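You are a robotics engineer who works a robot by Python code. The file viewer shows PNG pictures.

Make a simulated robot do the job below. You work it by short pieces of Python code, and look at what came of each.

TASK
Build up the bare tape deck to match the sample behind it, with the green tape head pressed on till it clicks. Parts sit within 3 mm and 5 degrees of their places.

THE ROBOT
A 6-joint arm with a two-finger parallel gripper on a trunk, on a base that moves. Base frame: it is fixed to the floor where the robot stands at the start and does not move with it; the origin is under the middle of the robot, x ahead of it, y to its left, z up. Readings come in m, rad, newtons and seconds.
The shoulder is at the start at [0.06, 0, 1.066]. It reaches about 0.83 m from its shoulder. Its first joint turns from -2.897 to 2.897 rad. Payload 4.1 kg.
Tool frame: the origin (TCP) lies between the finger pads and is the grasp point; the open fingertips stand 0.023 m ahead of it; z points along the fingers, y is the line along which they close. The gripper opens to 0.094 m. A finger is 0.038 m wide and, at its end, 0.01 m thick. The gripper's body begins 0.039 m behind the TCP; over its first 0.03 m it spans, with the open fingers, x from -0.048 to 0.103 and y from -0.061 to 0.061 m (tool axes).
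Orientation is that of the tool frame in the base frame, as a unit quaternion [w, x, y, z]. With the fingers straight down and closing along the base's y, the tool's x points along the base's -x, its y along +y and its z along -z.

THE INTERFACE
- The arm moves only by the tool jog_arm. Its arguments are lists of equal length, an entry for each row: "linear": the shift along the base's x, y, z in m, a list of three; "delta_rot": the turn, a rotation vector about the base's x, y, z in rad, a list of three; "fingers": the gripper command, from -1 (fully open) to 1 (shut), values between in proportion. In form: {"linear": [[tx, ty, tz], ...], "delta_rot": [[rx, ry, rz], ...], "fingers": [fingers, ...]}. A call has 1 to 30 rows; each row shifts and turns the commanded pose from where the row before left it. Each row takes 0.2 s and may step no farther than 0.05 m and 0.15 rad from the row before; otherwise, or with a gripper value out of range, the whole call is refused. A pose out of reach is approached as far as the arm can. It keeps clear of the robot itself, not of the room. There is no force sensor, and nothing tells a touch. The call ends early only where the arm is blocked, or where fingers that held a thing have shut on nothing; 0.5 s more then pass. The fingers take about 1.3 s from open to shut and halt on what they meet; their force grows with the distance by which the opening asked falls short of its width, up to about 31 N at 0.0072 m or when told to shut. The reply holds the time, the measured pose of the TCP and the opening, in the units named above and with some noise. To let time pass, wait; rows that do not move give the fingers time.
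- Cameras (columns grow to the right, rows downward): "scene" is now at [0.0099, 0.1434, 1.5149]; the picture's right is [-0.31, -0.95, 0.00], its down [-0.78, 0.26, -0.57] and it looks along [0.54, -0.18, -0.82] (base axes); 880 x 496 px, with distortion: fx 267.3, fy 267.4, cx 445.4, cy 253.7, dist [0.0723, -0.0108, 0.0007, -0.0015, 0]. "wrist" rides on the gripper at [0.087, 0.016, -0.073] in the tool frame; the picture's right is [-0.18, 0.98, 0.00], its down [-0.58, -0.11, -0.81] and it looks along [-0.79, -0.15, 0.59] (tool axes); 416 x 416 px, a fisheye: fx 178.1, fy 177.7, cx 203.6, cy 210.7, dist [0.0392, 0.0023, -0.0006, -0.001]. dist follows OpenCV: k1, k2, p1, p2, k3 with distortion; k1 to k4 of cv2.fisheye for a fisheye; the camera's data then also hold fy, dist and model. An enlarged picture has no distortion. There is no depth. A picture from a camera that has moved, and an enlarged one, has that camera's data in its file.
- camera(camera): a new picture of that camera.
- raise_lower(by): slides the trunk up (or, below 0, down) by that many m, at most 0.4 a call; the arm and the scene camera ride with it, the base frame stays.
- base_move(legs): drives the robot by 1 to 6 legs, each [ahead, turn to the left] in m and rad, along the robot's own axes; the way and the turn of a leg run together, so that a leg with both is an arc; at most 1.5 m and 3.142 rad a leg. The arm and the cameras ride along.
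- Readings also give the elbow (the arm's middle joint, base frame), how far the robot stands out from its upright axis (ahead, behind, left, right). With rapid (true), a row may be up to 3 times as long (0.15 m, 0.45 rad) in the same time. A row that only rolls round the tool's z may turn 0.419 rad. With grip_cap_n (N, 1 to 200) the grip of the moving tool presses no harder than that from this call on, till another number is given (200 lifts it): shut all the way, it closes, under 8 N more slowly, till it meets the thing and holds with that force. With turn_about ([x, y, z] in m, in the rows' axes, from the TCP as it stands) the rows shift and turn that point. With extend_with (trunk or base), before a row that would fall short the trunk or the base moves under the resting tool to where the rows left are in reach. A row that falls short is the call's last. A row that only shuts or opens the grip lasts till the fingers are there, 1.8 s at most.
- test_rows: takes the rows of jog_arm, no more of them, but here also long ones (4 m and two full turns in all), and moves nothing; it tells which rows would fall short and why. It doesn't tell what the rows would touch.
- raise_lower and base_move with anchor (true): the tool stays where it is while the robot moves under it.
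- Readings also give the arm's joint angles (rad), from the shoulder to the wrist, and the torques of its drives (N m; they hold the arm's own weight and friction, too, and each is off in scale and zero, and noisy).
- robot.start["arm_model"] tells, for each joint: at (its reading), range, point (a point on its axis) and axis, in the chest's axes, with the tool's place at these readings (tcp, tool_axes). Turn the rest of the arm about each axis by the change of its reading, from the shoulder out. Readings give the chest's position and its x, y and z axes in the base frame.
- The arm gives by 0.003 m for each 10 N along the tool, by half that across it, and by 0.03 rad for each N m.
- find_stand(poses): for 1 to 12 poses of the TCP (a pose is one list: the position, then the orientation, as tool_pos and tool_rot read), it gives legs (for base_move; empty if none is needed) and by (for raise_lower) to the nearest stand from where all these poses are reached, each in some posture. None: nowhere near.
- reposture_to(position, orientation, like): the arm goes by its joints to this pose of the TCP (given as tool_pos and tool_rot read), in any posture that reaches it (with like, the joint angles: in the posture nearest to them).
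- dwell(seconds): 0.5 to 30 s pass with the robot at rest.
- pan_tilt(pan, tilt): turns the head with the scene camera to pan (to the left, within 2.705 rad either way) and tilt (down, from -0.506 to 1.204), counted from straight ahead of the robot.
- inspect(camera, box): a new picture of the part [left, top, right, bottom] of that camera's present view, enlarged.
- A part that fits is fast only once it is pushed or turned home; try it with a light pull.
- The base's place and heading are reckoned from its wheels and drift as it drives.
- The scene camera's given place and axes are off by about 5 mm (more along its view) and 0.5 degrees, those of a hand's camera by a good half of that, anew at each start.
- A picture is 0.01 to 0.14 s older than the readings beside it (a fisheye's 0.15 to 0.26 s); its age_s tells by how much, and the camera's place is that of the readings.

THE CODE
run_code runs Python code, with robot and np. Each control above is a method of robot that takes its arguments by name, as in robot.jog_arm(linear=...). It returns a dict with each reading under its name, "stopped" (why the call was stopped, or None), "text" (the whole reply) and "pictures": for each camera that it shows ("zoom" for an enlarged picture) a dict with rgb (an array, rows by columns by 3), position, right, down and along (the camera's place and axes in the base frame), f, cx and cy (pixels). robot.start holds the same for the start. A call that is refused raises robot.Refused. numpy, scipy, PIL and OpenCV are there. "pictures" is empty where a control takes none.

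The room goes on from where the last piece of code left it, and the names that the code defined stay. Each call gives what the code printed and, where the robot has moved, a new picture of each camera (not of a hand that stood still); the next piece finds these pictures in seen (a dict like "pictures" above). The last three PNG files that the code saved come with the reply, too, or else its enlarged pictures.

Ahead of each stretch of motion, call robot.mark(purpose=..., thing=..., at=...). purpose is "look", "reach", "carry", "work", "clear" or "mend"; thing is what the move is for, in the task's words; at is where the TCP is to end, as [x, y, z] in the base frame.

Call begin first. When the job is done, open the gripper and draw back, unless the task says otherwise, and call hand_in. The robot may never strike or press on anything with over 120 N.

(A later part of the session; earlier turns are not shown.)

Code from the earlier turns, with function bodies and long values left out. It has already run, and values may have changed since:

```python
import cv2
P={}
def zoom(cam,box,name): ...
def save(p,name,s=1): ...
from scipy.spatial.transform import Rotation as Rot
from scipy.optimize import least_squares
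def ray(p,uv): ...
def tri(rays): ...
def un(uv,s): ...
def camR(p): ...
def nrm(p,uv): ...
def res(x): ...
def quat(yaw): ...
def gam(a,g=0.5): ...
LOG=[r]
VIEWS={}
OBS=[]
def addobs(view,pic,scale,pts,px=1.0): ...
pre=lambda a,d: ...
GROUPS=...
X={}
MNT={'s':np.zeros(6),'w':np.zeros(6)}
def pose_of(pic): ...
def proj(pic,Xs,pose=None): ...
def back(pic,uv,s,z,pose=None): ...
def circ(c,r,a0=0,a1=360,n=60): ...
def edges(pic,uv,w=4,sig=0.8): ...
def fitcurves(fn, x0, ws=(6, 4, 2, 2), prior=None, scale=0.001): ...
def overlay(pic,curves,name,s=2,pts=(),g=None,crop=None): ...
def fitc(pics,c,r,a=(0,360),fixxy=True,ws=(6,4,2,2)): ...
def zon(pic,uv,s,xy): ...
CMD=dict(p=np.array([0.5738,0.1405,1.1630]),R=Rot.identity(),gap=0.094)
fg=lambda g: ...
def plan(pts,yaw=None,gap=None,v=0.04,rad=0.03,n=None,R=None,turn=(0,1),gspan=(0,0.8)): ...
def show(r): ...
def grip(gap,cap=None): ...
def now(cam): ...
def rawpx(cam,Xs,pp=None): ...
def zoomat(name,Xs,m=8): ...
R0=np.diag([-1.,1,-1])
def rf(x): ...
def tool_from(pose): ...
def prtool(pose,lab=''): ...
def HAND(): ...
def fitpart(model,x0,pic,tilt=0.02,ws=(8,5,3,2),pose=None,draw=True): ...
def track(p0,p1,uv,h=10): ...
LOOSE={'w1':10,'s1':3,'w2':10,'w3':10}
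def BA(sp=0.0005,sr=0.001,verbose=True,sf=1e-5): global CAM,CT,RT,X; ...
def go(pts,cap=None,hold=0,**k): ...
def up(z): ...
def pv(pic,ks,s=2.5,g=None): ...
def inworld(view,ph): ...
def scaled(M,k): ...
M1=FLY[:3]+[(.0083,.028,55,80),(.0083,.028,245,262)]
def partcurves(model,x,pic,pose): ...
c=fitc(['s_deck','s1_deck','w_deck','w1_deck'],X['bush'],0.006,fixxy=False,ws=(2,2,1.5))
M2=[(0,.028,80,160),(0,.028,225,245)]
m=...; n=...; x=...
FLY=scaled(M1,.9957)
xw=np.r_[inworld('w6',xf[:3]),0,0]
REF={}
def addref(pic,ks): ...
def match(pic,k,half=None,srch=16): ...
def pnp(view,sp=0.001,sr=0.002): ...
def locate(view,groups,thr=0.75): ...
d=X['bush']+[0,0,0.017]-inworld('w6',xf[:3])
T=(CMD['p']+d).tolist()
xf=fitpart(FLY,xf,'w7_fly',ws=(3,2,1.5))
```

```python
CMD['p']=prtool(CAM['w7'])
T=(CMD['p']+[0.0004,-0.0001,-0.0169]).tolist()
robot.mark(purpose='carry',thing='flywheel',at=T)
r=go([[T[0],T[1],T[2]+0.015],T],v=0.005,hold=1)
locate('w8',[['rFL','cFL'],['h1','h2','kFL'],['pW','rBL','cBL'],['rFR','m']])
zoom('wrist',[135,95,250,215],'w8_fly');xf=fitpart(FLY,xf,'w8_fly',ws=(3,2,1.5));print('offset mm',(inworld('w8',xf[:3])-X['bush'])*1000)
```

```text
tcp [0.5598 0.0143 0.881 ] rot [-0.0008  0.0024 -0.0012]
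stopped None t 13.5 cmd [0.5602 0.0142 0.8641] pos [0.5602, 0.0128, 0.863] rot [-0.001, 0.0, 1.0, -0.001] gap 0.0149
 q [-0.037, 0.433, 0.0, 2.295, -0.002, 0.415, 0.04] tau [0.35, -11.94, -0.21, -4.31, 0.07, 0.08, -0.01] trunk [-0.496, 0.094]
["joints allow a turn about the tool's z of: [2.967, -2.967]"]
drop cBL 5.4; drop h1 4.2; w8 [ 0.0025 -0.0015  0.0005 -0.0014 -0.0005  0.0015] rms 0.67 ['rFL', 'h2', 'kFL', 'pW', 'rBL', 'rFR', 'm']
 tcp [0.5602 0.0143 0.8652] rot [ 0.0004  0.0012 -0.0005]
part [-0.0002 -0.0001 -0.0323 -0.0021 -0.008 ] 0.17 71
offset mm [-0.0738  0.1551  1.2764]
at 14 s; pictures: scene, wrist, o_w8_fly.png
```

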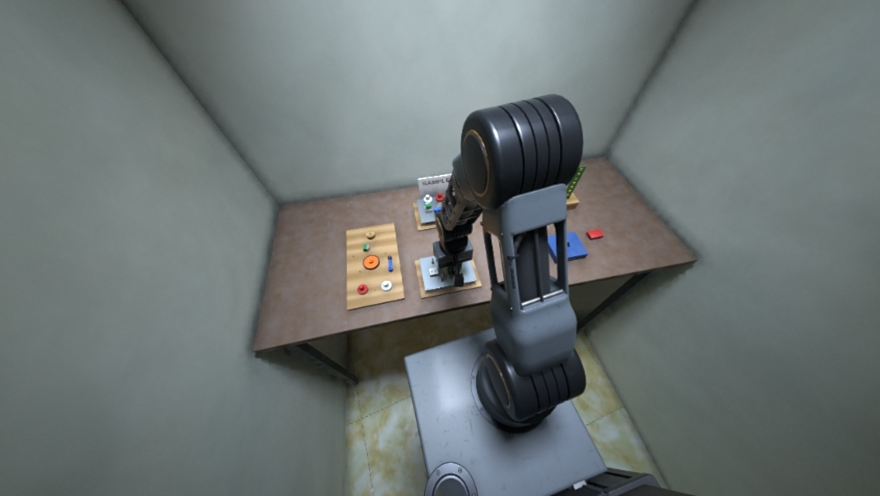

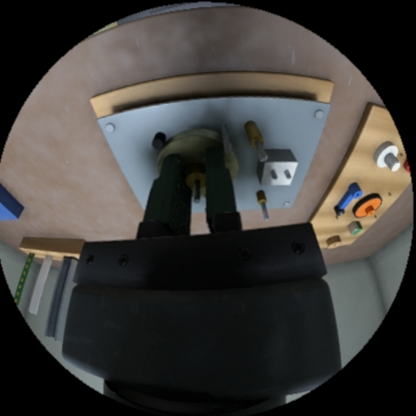

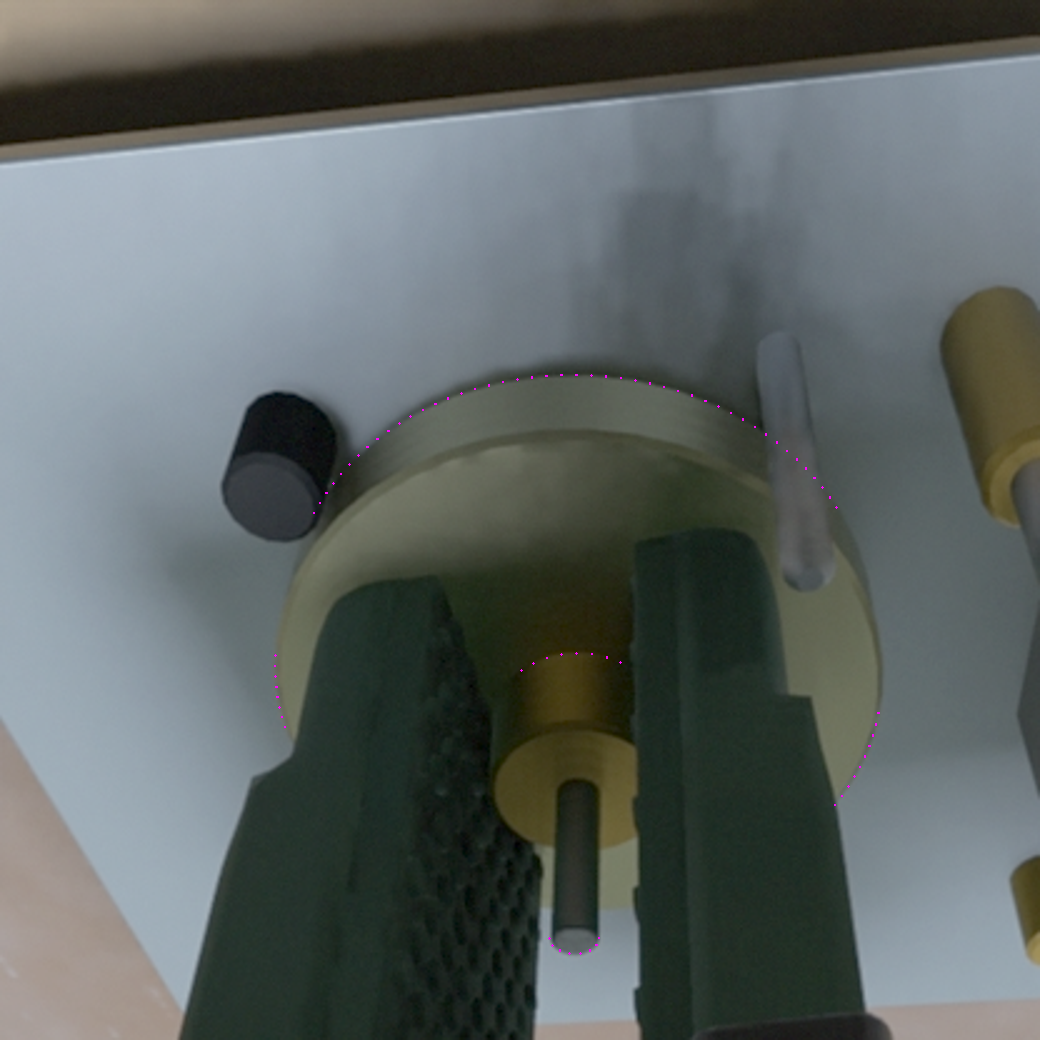

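```python
pp=['s1_b1','w1_b1','s_b1','w_b','w6_b']
o=X['bO'];print('idler');cI=[fitc(pp,o,0.007,(140,250),ws=(3,2,2)),fitc(pp,o-[0,0,.009],0.022,ws=(3,2,2)),fitc(pp,o-[0,0,.009],0.025,(-60,60),ws=(3,2,2)),fitc(pp,o-[0,0,.017],0.025,(150,240),ws=(3,2,2))]
robot.mark(purpose='clear',thing='flywheel',at=up(0.905))
r=grip(0.022)
T=[X['bO'][0],X['bO'][1]-0.0002,cI[1][2]+0.0245]
robot.mark(purpose='reach',thing='orange idler wheel',at=T)
r=go([up(0.925),[T[0],T[1],0.905],T],gap=0.028,gspan=(0.3,0.7),v=0.04,rad=0.03,hold=1)
prtool(now('wrist')[1],'given')
zb=cI[3][2];IDL=[(0,cI[3][3],115,225),(cI[1][2]-zb,cI[1][3],150,200),(cI[0][2]-zb,cI[0][3],120,220),(cI[0][2]-zb,0.0021,0,360)]
zoom('wrist',[135,95,250,215],'w9_p');xi=fitpart(IDL,[0,0,zb-T[2],0,0],'w9_p',tilt=0.002)
```

```text
idler
[0.6738 0.2385 0.8275 0.0071] 0.18 299
[0.6738 0.2385 0.8186 0.0221] 0.24 296
[0.6738 0.2385 0.8184 0.0249] 0.17 297
[0.6738 0.2385 0.8106 0.0248] 0.2 300
stopped None t 14.6 cmd [0.5602 0.0142 0.8641] pos [0.5602, 0.0129, 0.8629] rot [-0.001, 0.0, 1.0, -0.001] gap 0.0222
 q [-0.037, 0.433, 0.0, 2.295, -0.003, 0.417, 0.04] tau [0.39, -11.74, -0.08, -3.99, 0.01, 0.02, 0.01] trunk [-0.496, 0.094]
["joints allow a turn about the tool's z of: [2.967, -2.967]"]
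stopped None t 17.9 cmd [0.6738 0.2383 0.8431] pos [0.6747, 0.2365, 0.8419] rot [-0.002, -0.002, 1.0, 0.002] gap 0.028
 q [-0.485, 0.836, 0.0, 1.59, 0.007, 0.716, 0.48] tau [0.8, -18.18, -0.22, -5.78, -0.03, -0.06, -0.01] trunk [-0.496, 0.094]
["joints allow a turn about the tool's z of: [2.443, -3.491]"]
given tcp [0.6744 0.2376 0.8418] rot [ 0.003  -0.0012 -0.0017]
part [-0.0009  0.0008 -0.0329  0.0011  0.018 ] 0.13 79
at 18 s; pictures: scene, wrist, o_w9_p.png
```

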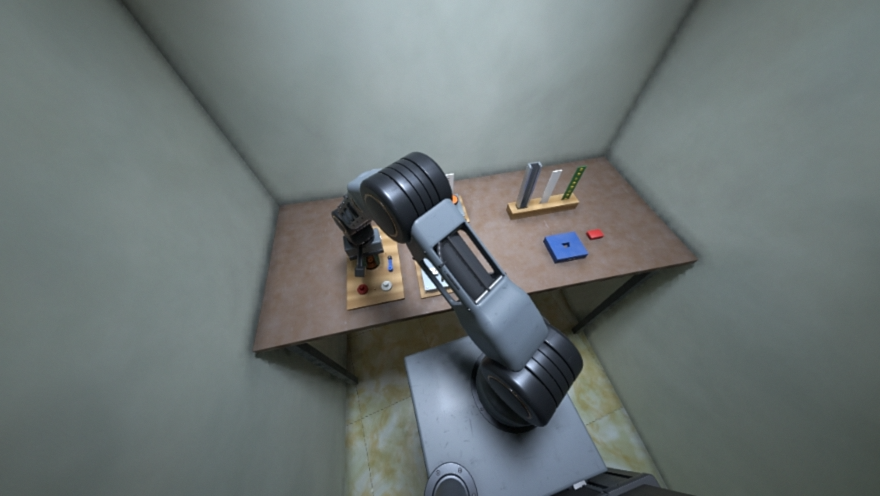

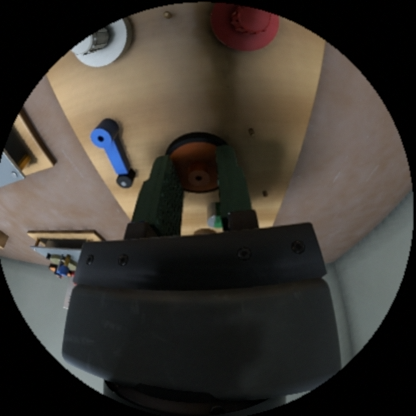

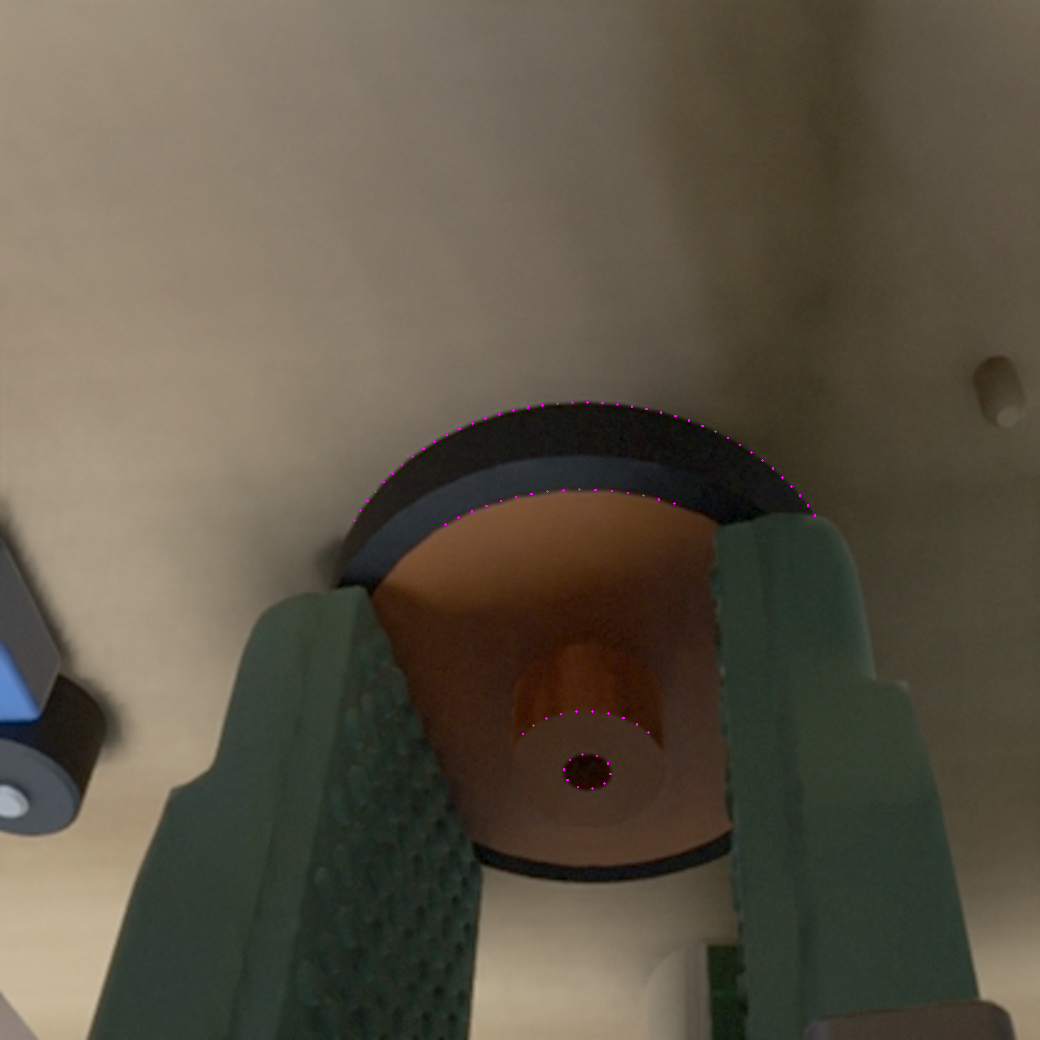

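```python
IDL=[(0,cI[3][3],120,225),(cI[1][2]-zb,cI[1][3],160,190),(cI[0][2]-zb,cI[0][3],140,210),(cI[0][2]-zb,0.0021,0,360),(cI[1][2]-zb,cI[1][3],-18,8),(cI[2][2]-zb,cI[2][3],-16,8)]
xi0=fitpart(IDL,xi,'w9_p',draw=False)
r=grip(0.0)
zoom('wrist',[135,95,250,215],'w10_p');xi=fitpart(IDL,xi0,'w10_p')
prtool(now('wrist')[1],'given')
zoom('wrist',[85,115,145,192],'w10_l');pv('w10_l',['bL','bLr'])
zoom('wrist',[0,135,40,200],'w10_d');pv('w10_d',['cBL','rBL'])
```

```text
part [-0.001   0.0008 -0.0325  0.0002  0.0065] 0.1 84
stopped None t 18.7 cmd [0.6738 0.2383 0.8431] pos [0.6753, 0.2371, 0.8427] rot [-0.002, -0.002, 1.0, 0.002] gap 0.0119
 q [-0.485, 0.833, 0.0, 1.59, 0.007, 0.717, 0.48] tau [0.35, -17.89, -0.21, -5.8, -0.02, 0.03, 0.02] trunk [-0.496, 0.094]
["joints allow a turn about the tool's z of: [2.443, -3.491]"]
part [-0.001   0.0001 -0.0323 -0.0031  0.0104] 0.13 79
given tcp [0.6744 0.238  0.8442] rot [ 0.0035 -0.0003 -0.0024]
w10_l {'bL': (370.7, 379.4), 'bLr': (726.1, 941.8)}
w10_d {'cBL': (336.4, 943.1), 'rBL': (237.1, 920.6)}
at 19 s; pictures: scene, wrist, o_w10_p.png, w10_l.png, w10_d.png
```

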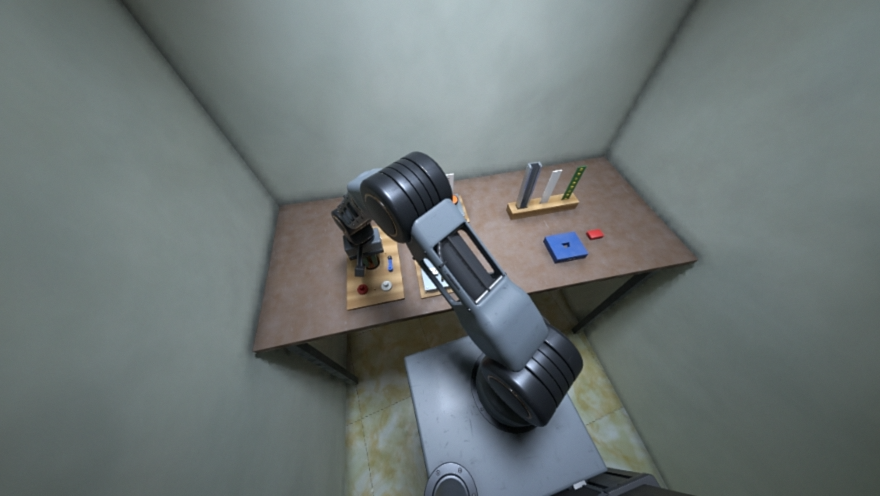

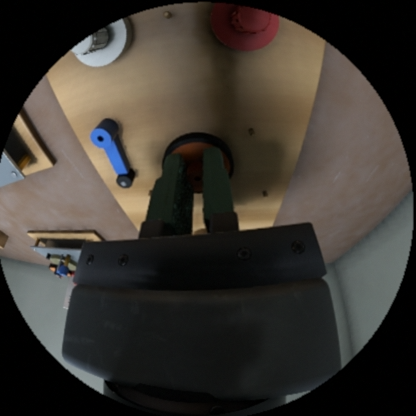

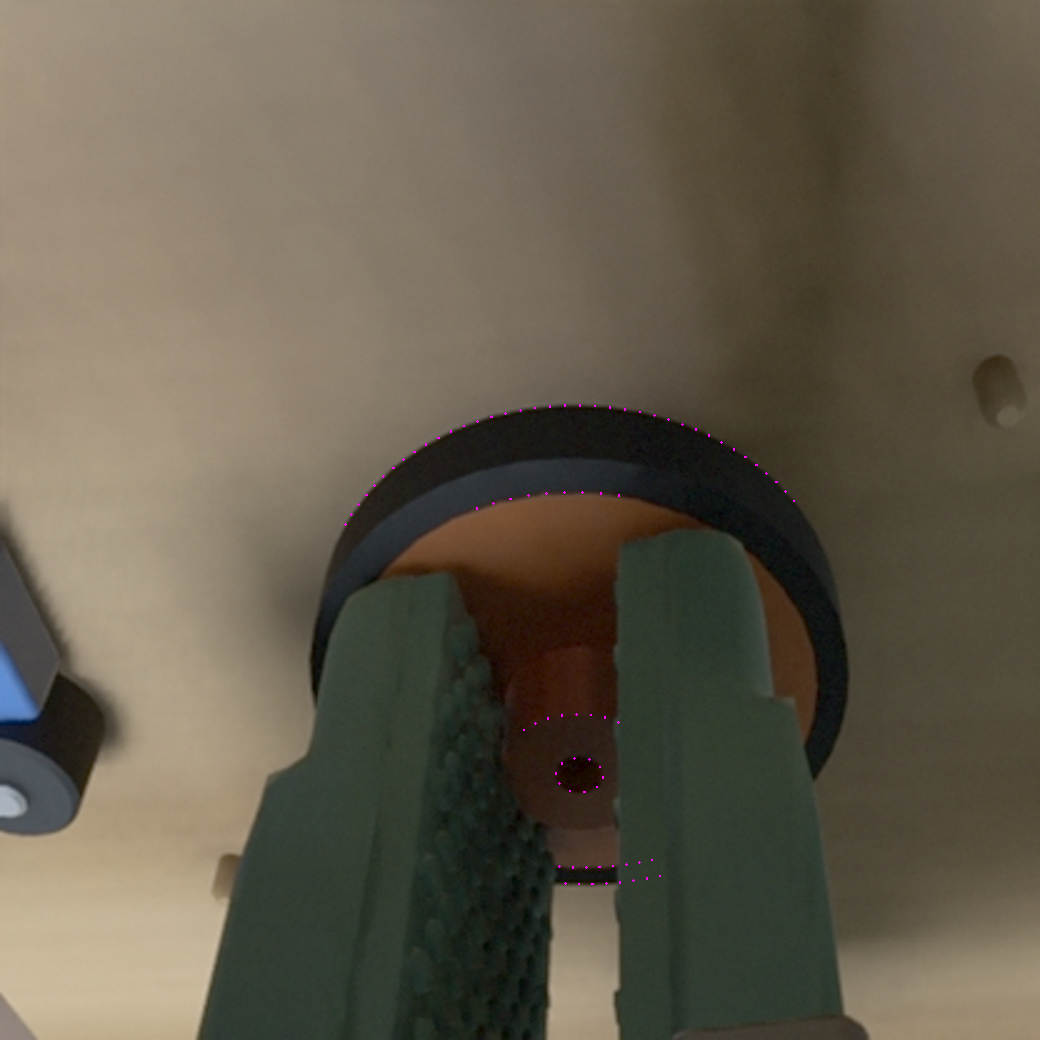

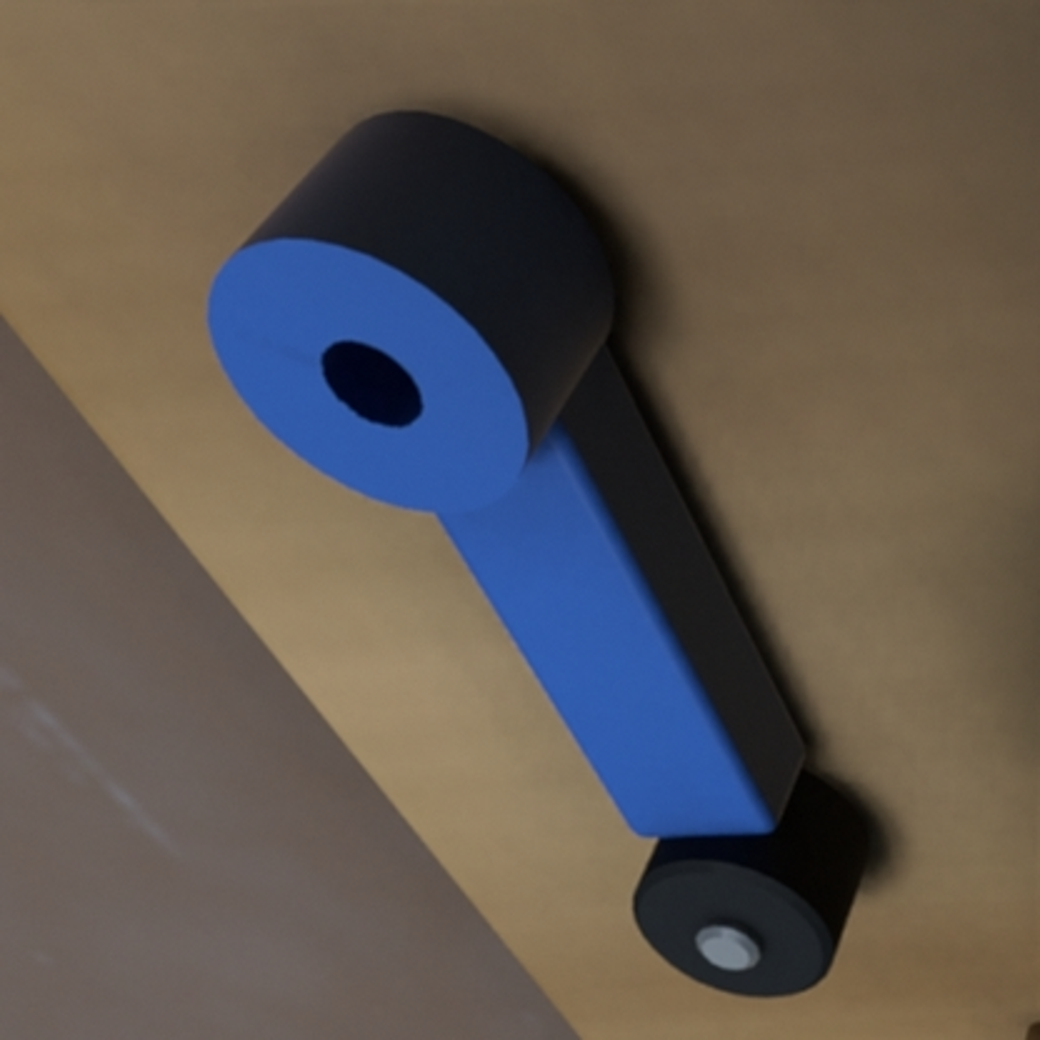

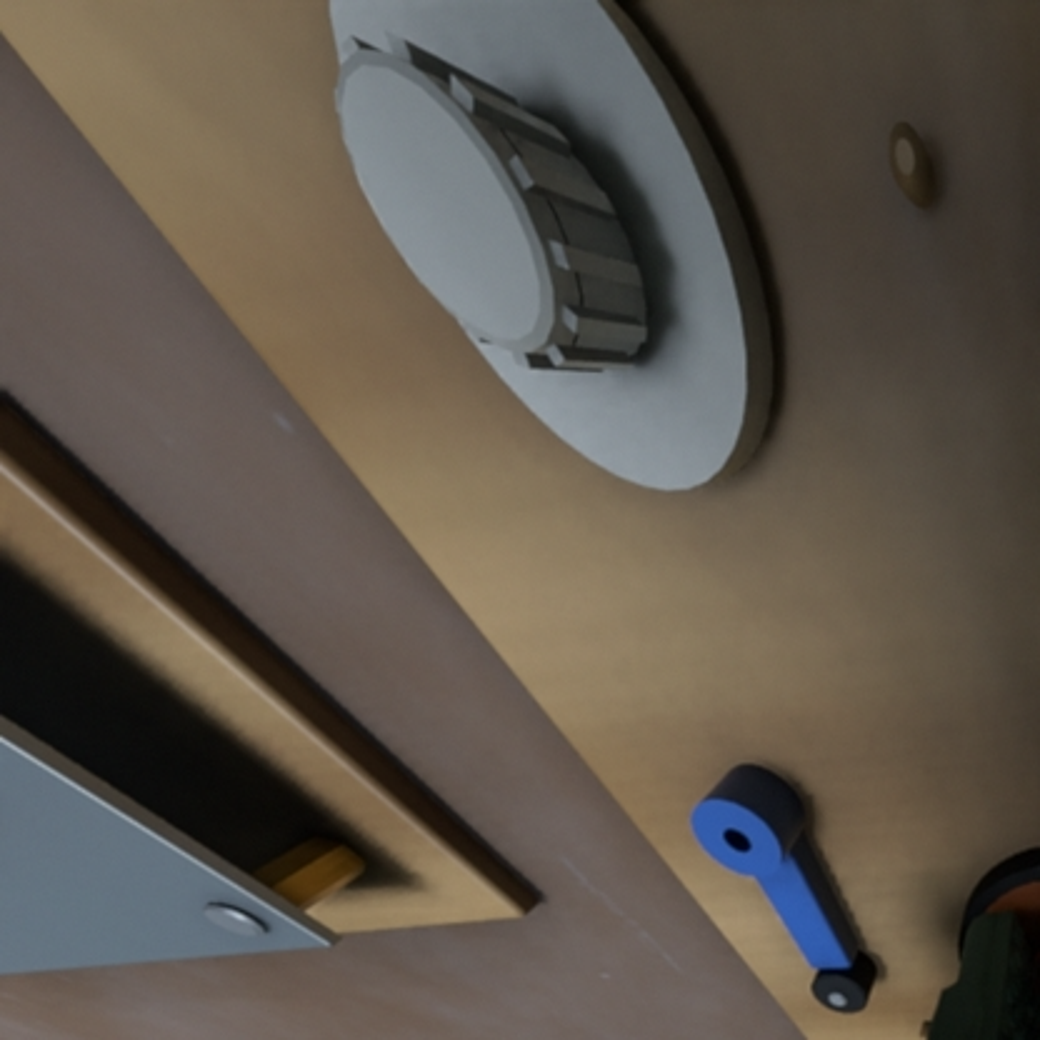

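```python
addobs('w10','w10_l',2.5,dict(bL=(372.5,384),bLr=(725,949)),2)
addobs('w10','w10_d',2.5,dict(cBL=(331,946),rBL=(233,921),bg1=(906,155)),1.5)
addobs('w10','w10_p',2.5,dict(bg2=(1008,415)),2)
CMD['p']=pnp('w10');print('idler in hand by world',R0@tool_from(CAM['w10'])[0].T@(np.r_[X['bO'][:2],zb]-CMD['p']))
IDL=IDL[:4]+[(cI[1][2]-zb,cI[1][3],-19,-5),(cI[2][2]-zb,cI[2][3],-18,-4),(cI[2][2]-zb,cI[2][3],62,82),(cI[1][2]-zb,cI[1][3],70,110)]
T=(X['pO']+[0,0,0.004]-xi[:3]).tolist()
robot.mark(purpose='carry',thing='orange idler wheel',at=T)
r=go([up(0.915),[T[0],T[1],0.928],T],v=0.038,rad=0.035,hold=2)
locate('w11',[['rFL','cFL'],['pL','pS','h1','h2','kFL'],['pW','rBL','cBL'],['rFR','m']])
zoom('wrist',[135,95,250,215],'w11_p');xi=fitpart(IDL,xi,'w11_p',ws=(3,2,1.5));print('offset mm',(inworld('w11',xi[:3])-X['pO'])*1000)
```

```text
w10 [-0.0015  0.0001  0.0016  0.0001 -0.0006 -0.0012] rms 0.99 ['bL', 'bLr', 'cBL', 'rBL', 'bg1', 'bg2']
 tcp [0.6745 0.2375 0.843 ] rot [ 0.002  -0.0003 -0.0007]
idler in hand by world [-0.0007  0.0009 -0.0324]
stopped None t 22.1 cmd [ 0.5781 -0.0151  0.897 ] pos [0.5777, -0.0153, 0.8977] rot [-0.001, 0.0, 1.0, 0.0] gap 0.0119
 q [0.047, 0.368, 0.0, 2.238, -0.002, 0.538, -0.045] tau [0.31, -11.34, -0.18, -4.98, 0.02, 0.08, 0.05] trunk [-0.496, 0.094]
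["joints allow a turn about the tool's z of: [2.967, -2.967]"]
drop kFL 7.2; drop pW 6.4; drop cBL 4.5; w11 [ 0.0006 -0.0013 -0.0004 -0.0017  0.0003 -0.0002] rms 0.56 ['rFL', 'h2', 'rBL', 'm']
 tcp [ 0.5765 -0.0143  0.8974] rot [-0.0008  0.0007  0.    ]
part [-0.0009 -0.0002 -0.0325 -0.0121  0.0093] 0.26 105
offset mm [-1.4306  0.4799  4.1182]
at 22 s; pictures: scene, wrist, o_w11_p.png
```

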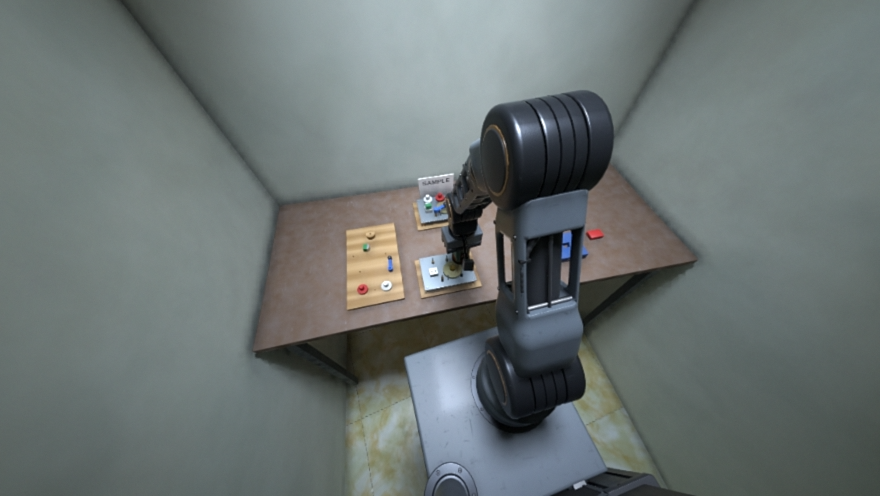

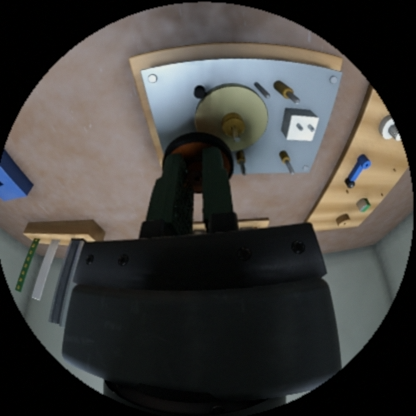

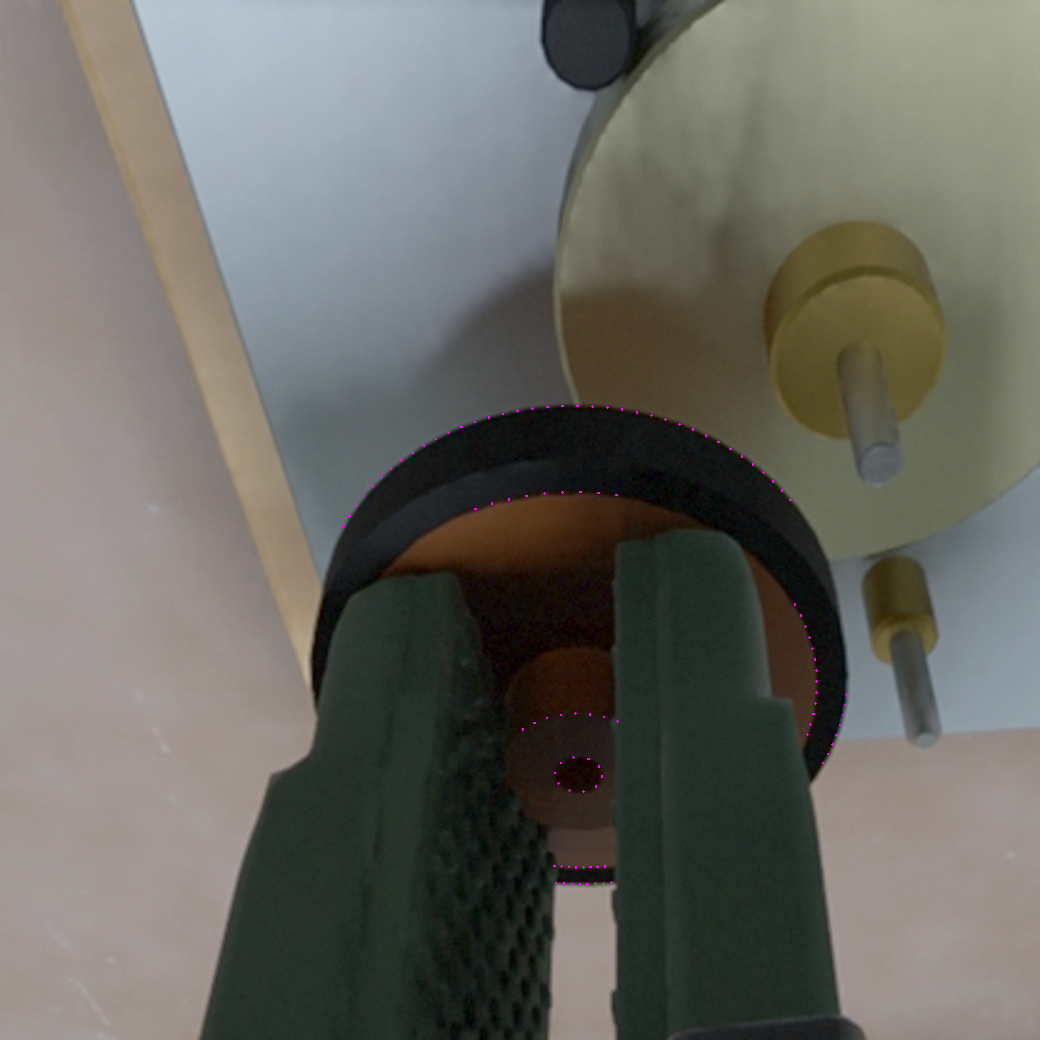

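```python
ks=['rFL','cFL','pL','pS','h1','h2','pW','rBL','cBL'];zoom('wrist',[250,80,330,180],'w11_L');pv('w11_L',ks)
ks=['rFR','cFR','m'];zoom('wrist',[138,64,210,104],'w11_R');pv('w11_R',ks)
pv('w11_g0',['rFL','cFL']);print((proj('w11_p',[X['pR'],X['bush']+[0,0,.0355]])+.5)*2.5-.5)
```

```text
w11_L {'rFL': (1017.4, -16.4), 'cFL': (1188.0, -182.8), 'pL': (518.9, 365.4), 'pS': (259.2, 364.2), 'h1': (621.8, 613.2), 'h2': (511.1, 623.6), 'pW': (392.6, 980.9), 'rBL': (508.2, 937.5), 'cBL': (532.8, 965.4)}
w11_R {'rFR': (253.3, 456.5), 'cFR': (57.1, 261.1), 'm': (892.2, 768.5)}
w11_g0 {'rFL': (145.6, 887.9), 'cFL': (271.3, 765.3)}
[[922.6937 739.8492]
 [875.0162 467.705 ]]
at 22 s; pictures: w11_L.png, w11_R.png, w11_g0.png
```

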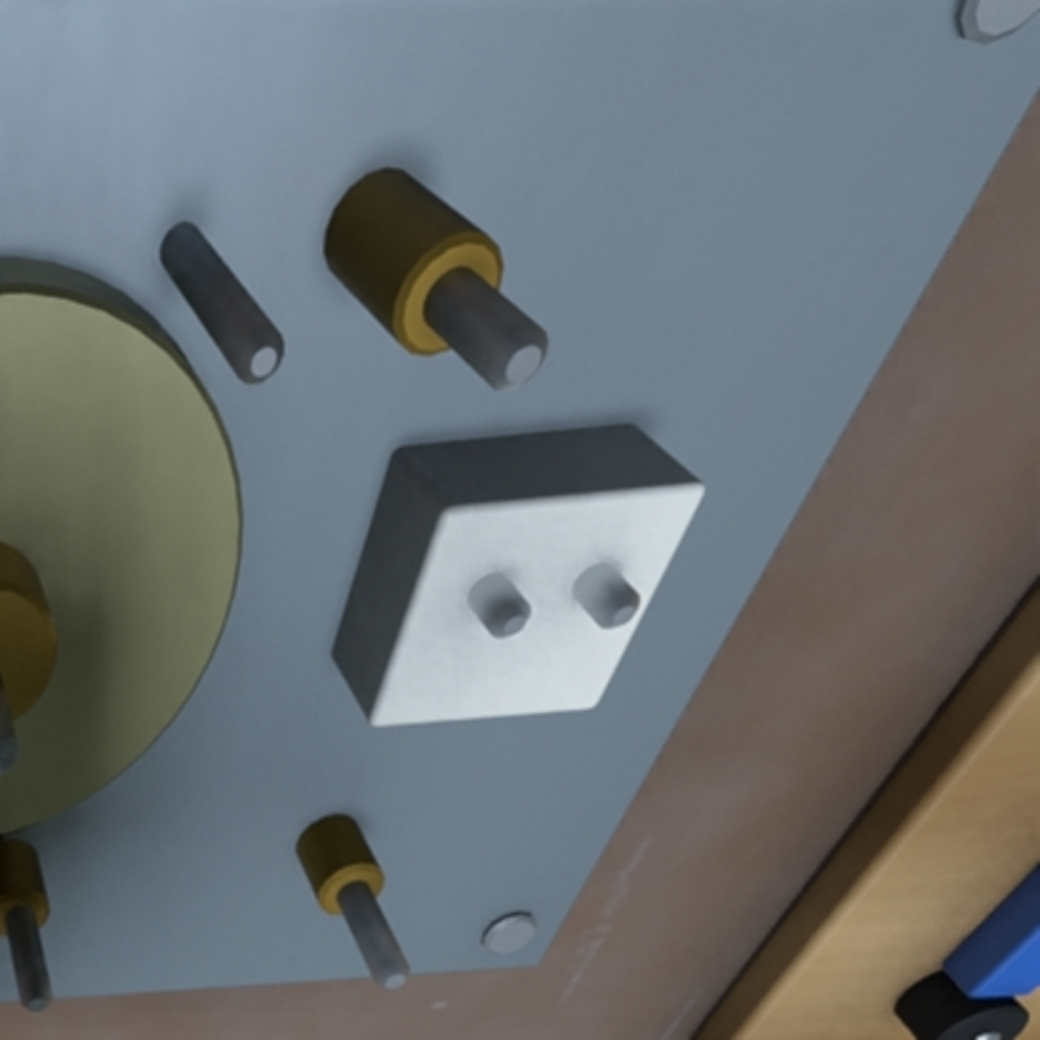

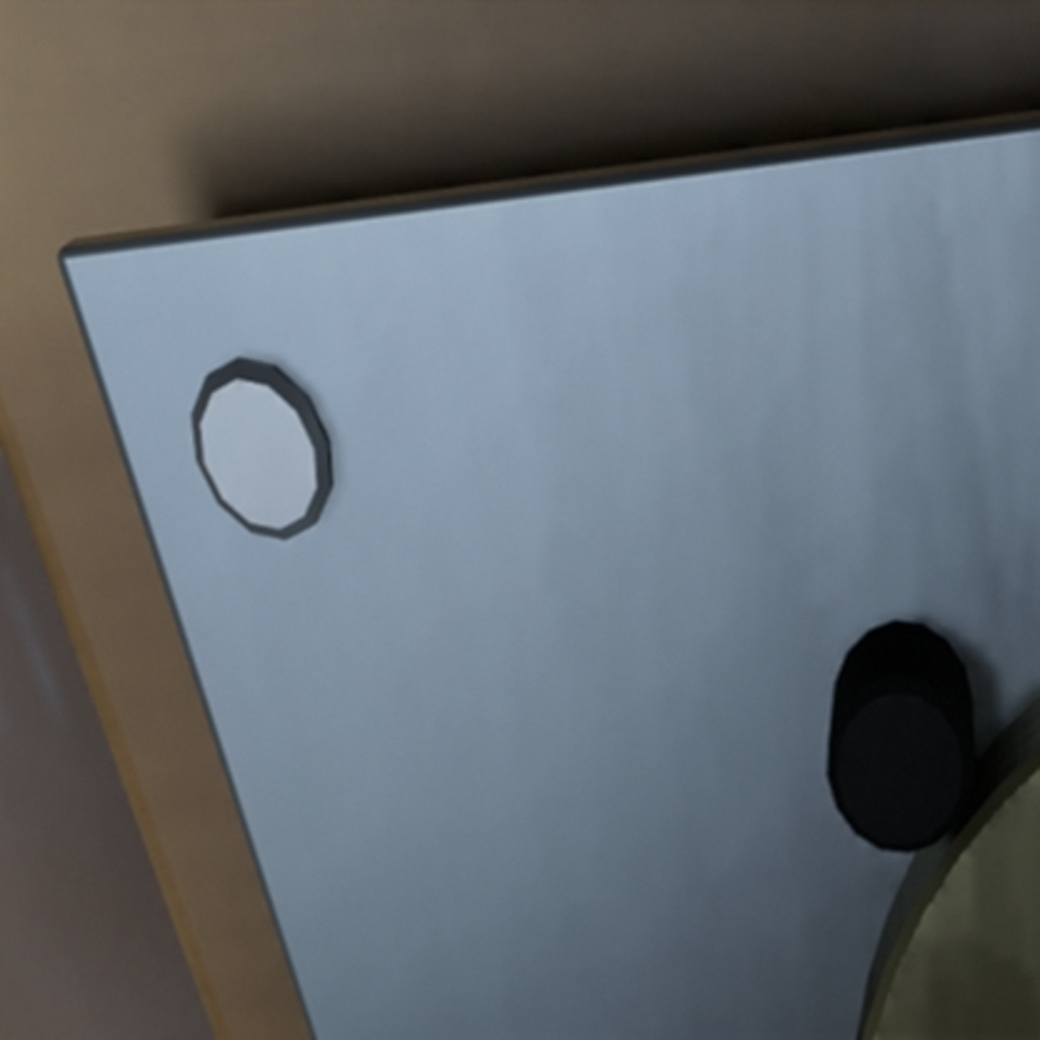

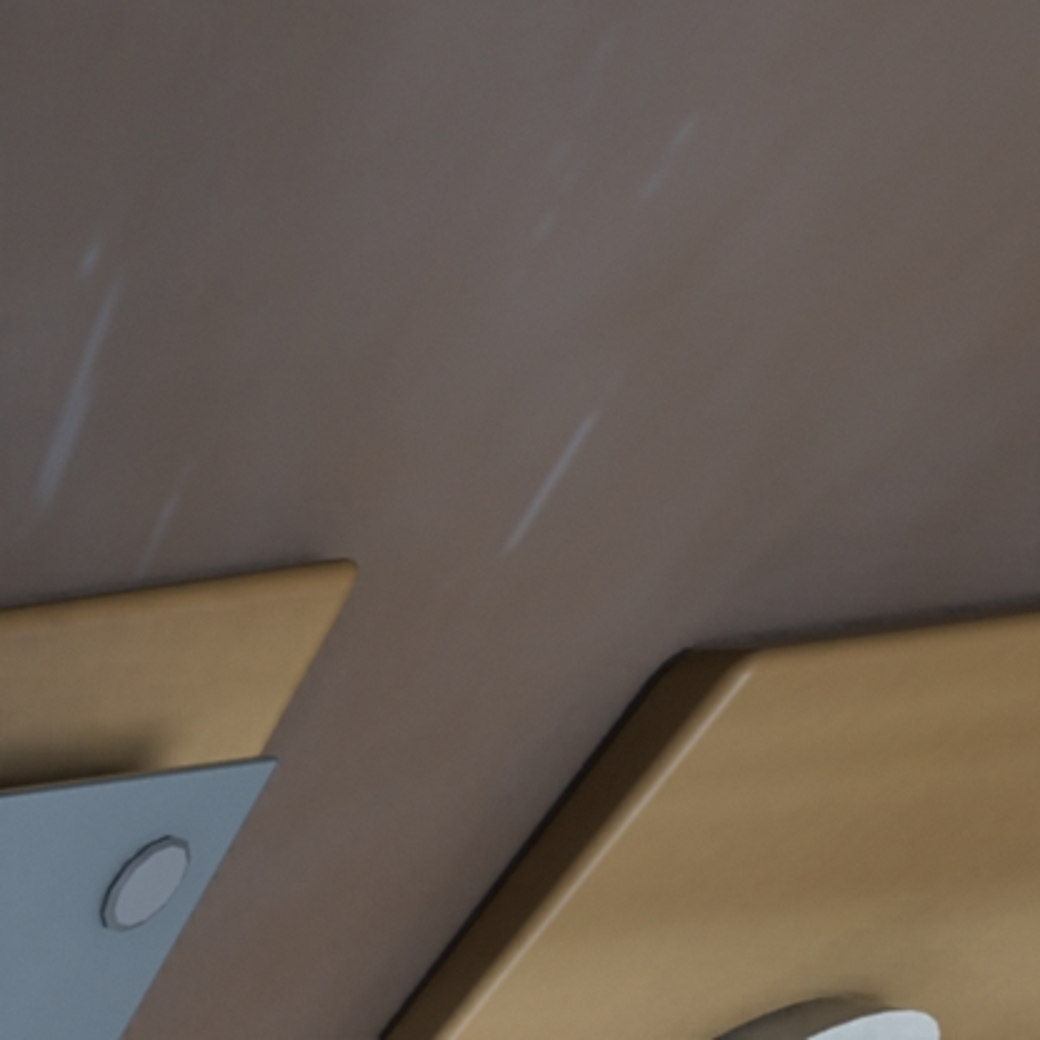

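```python
addobs('w11','w11_L',2.5,dict(pL=(524,364.5),pS=(264,362.5),h1=(625,614),h2=(515,624.5),pW=(395.5,981.5),rBL=(511,936),cBL=(538,965),kFL=(707,483),kFR=(443,508),kBR=(370,726),kBL=(595,708)),1.3)
addobs('w11','w11_R',2.5,dict(rFR=(258,454),cFR=(62,256),m=(897,770)),2.5)
addobs('w11','w11_g0',2.5,dict(rFL=(150,886),cFL=(276,763)),1.5)
addobs('w11','w11_p',2.5,dict(pR=(926,739)),1.3)
LOOSE['w8']=4;GROUPS[1]=GROUPS[1]
BA(sp=0.0008,sr=0.0012);CMD['p']=prtool(CAM['w11'])
addref('w11_L',['pL','pS','h1','h2','pW','rBL','cBL','kFL','kFR','kBL','kBR']);addref('w11_R',['rFR','cFR','m']);addref('w11_g0',['rFL','cFL']);addref('w11_p',['pR'])
xi=fitpart(IDL,xi,'w11_p',ws=(3,2,1.5),draw=False);print('offset mm',(inworld('w11',xi[:3])-X['pO'])*1000)
xi2=fitpart(IDL[:6],xi,'w11_p',ws=(3,2,1.5),draw=False);print('offset mm',(inworld('w11',xi2[:3])-X['pO'])*1000)
print('capstan top',zon('w11_p',(880,462),2.5,X['bush']),X['Scap'][2])
print('idler in hand by world',R0@tool_from(CAM['w10'])[0].T@(X['bO']-[0,0,.0169]-tool_from(CAM['w10'])[1]))
```

```text
cost 155.17582884678708 n 662 rms 0.6273849840227373
mount s [-0.0053 -0.0116 -0.0045 -0.0073  0.003   0.0017] [0.0012 0.0016 0.0017 0.0013 0.001  0.0015]
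mount w [-0.0001  0.0003  0.0026  0.0038  0.0017  0.0089] [0.001  0.0016 0.0013 0.0002 0.0002 0.0006]
odo [0.0016 0.0008 0.0005] f [-0.  0.] [0. 0.] fing [ 0.0008 -0.001 ] CT [ 0.0786  0.0183 -0.069 ] deck 0.15117568072830387 0.10915007054627049
s0 [ 0.0005  0.0001 -0.0001 -0.0002 -0.0002 -0.0001]
w0 [-0.0013 -0.0006 -0.0001  0.0002  0.0003 -0.0003]
s1 [-0.0004  0.0001 -0.0004  0.0003  0.0007  0.0002]
w1 [ 0.0004  0.0037 -0.0006  0.0053  0.0001 -0.0012]
w2 [-0.0017  0.002  -0.0007 -0.0003  0.0004  0.0013]
s2 [-0.     -0.      0.0003  0.      0.0001  0.0001]
w3 [-0.0007  0.0008  0.0003 -0.0001 -0.      0.0043]
w4 [-0.0001 -0.0004 -0.0008  0.0005  0.0002  0.0007]
w6 [ 0.0016 -0.0001  0.0012  0.0001 -0.0004 -0.    ]
s6 [-0.0002 -0.      0.0001  0.0001  0.0002 -0.    ]
w7 [ 0.0003  0.0005 -0.0004 -0.0002  0.0001  0.0004]
w8 [ 0.0019 -0.0014  0.0007 -0.0008 -0.0004  0.0016]
w10 [-0.0005  0.0001  0.0014  0.0003 -0.0005 -0.0008]
w11 [-0.0001 -0.0006 -0.0007 -0.001   0.0002 -0.0001]
outlier w0 bg2 [0.4576 2.8472]
SLr [ 0.7974 -0.0385  0.8647]; SR [ 0.845  -0.0343  0.8658]; SW [0.8487 0.0078 0.866 ]; ScBL [0.8784 0.0432 0.8301]; ScBR [ 0.8641 -0.1067  0.8301]; ScFL [0.7693 0.054  0.8301]; ScFR [ 0.7551 -0.0961  0.83  ]; Scap [ 0.8063 -0.0393  0.8673]; SgBL [0.8175 0.0254 0.8625]; SgBR [0.8155 0.0058 0.8625]; SgFL [0.8055 0.027  0.8624]; SgFR [0.804  0.0073 0.8624]; SpL [ 0.7829 -0.0011  0.8662]; SpO [ 0.8231 -0.0682  0.8609]; SpS [ 0.7814 -0.0176  0.8603]; SrBL [0.8695 0.0368 0.8321]; SrFL [0.7764 0.0457 0.8321]; SrFR [ 0.7634 -0.0894  0.8322]; bL [0.6309 0.1877 0.8248]; bLr [0.6707 0.1822 0.8239]; bO [0.6739 0.2386 0.8279]; bR [0.5894 0.2758 0.8347]; bW [0.5787 0.2092 0.8347]; bcap [0.7789 0.2241 0.8608]; bg1 [0.5803 0.2427 0.8164]; bg2 [0.6535 0.276  0.8164]; bg3 [0.7146 0.2882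 0.8164]; bush [0.5605 0.0141 0.8319]; cBL [0.6324 0.0971 0.8301]; cBR [ 0.6181 -0.0532  0.8301]; cFL [0.5238 0.1076 0.83  ]; cFR [ 0.5095 -0.0429  0.8301]; gA [0.7234 0.2551 0.8267]; gB [0.7208 0.2437 0.8267]; gC [0.7397 0.2392 0.8268]; gD [0.7425 0.2506 0.8267]; h1 [0.5652 0.0748 0.853 ]; h2 [0.5644 0.0649 0.8531]; kBL [0.5798 0.0802 0.8459]; kBR [0.5775 0.0569 0.8458]; kFL [0.5583 0.0824 0.8459]; kFR [0.556  0.0588 0.8457]; m [ 0.5347 -0.0058  0.8405]; pL [0.5372 0.0524 0.8662]; pO [ 0.5776 -0.0149  0.8609]; pR [0.5991 0.0192 0.8592]; pS [0.5358 0.0357 0.8603]; pW [0.6033 0.0614 0.8592]; rBL [0.624  0.0902 0.8321]; rBR [ 0.6111 -0.0449  0.8322]; rFL [0.5306 0.0991 0.8322]; rFR [ 0.5178 -0.0362  0.8321]
 tcp [ 0.5772 -0.0145  0.8974] rot [-0.0015  0.0014 -0.0003]
part [-0.0009 -0.0002 -0.0325 -0.0114  0.0092] 0.25 105
offset mm [-1.3122  0.1814  3.977 ]
part [-0.001   0.     -0.0324  0.0017  0.009 ] 0.19 83
offset mm [-1.3928  0.4117  4.117 ]
capstan top 0.8667355737970226 0.8672948646088321
idler in hand by world [-0.0008  0.0009 -0.0324]
at 22 s; pictures: none, as the robot has not moved
```

```python
o=X['SpO'];c=fitc(['s1_samp','w1_samp','s_samp'],[o[0],o[1],0.850],0.022,(-150,30),ws=(4,3,2));zseat=c[2]-0.008;print('seat',zseat)
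def insert(dxy,dz,thing,hold=1,first=(0.0008,0.0015,0.0022,0.003),dyaw=0,purpose='carry'):
    rest=dz-sum(first);n=max(1,int(np.ceil(rest/0.004)));w=np.sin(np.linspace(0.35,0.85,n)*np.pi);st=list(first)+list(rest*w/w.sum())+[0]*hold
    lin=[[0,0,-float(s)] for s in st];lin[0][0]=float(dxy[0]);lin[0][1]=float(dxy[1]);rot=[[0,0,0] for s in st];rot[0][2]=float(dyaw)
    CMD['p']=CMD['p']+np.sum(lin,0);CMD['R']=Rot.from_euler('z',dyaw)*CMD['R'];robot.mark(purpose=purpose,thing=thing,at=CMD['p'].tolist())
    r=robot.jog_arm(linear=lin,delta_rot=rot,fingers=[fg(CMD['gap'])]*len(lin));LOG.append(r);show(r);return r
w=inworld('w11',(xi[:3]+xi2[:3])/2)
insert(X['pO'][:2]-w[:2],w[2]-zseat,'orange idler wheel')
locate('w12',[['rFL','cFL'],['pL','pS','h1','h2','kFL','kFR','kBL','kBR'],['pW','rBL','cBL'],['rFR','m']])
zoom('wrist',[135,95,250,215],'w12_p');xi=fitpart(IDL,xi,'w12_p',ws=(3,2,1.5));print('offset mm',(inworld('w12',xi[:3])-np.r_[X['pO'][:2],zseat])*1000)
```

```text
[ 0.8231 -0.0682  0.8507  0.022 ] 0.24 180
seat 0.8426972371816887
stopped None t 24.0 cmd [ 0.5786 -0.0148  0.8751] pos [0.5796, -0.0156, 0.8749] rot [-0.002, 0.0, 1.0, 0.0] gap 0.0119
 q [0.049, 0.435, 0.0, 2.232, -0.002, 0.48, -0.047] tau [0.46, -12.58, -0.19, -5.34, -0.01, -0.41, 0.02] trunk [-0.496, 0.094]
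["joints allow a turn about the tool's z of: [2.967, -2.967]"]
drop h1 4.0; w12 [-0.0002  0.001   0.0006 -0.0004  0.0006  0.0002] rms 1.01 ['rFL', 'pS', 'h2', 'kFL', 'kFR', 'kBL', 'kBR', 'pW', 'rBL', 'cBL', 'rFR', 'm']
 tcp [ 0.5784 -0.0147  0.8756] rot [-0.0023  0.0036 -0.0013]
part [-0.0006 -0.0001 -0.0329  0.0003 -0.0034] 0.19 95
offset mm [ 0.0433  0.0321 -0.0696]
at 24 s; pictures: scene, wrist, o_w12_p.png
```

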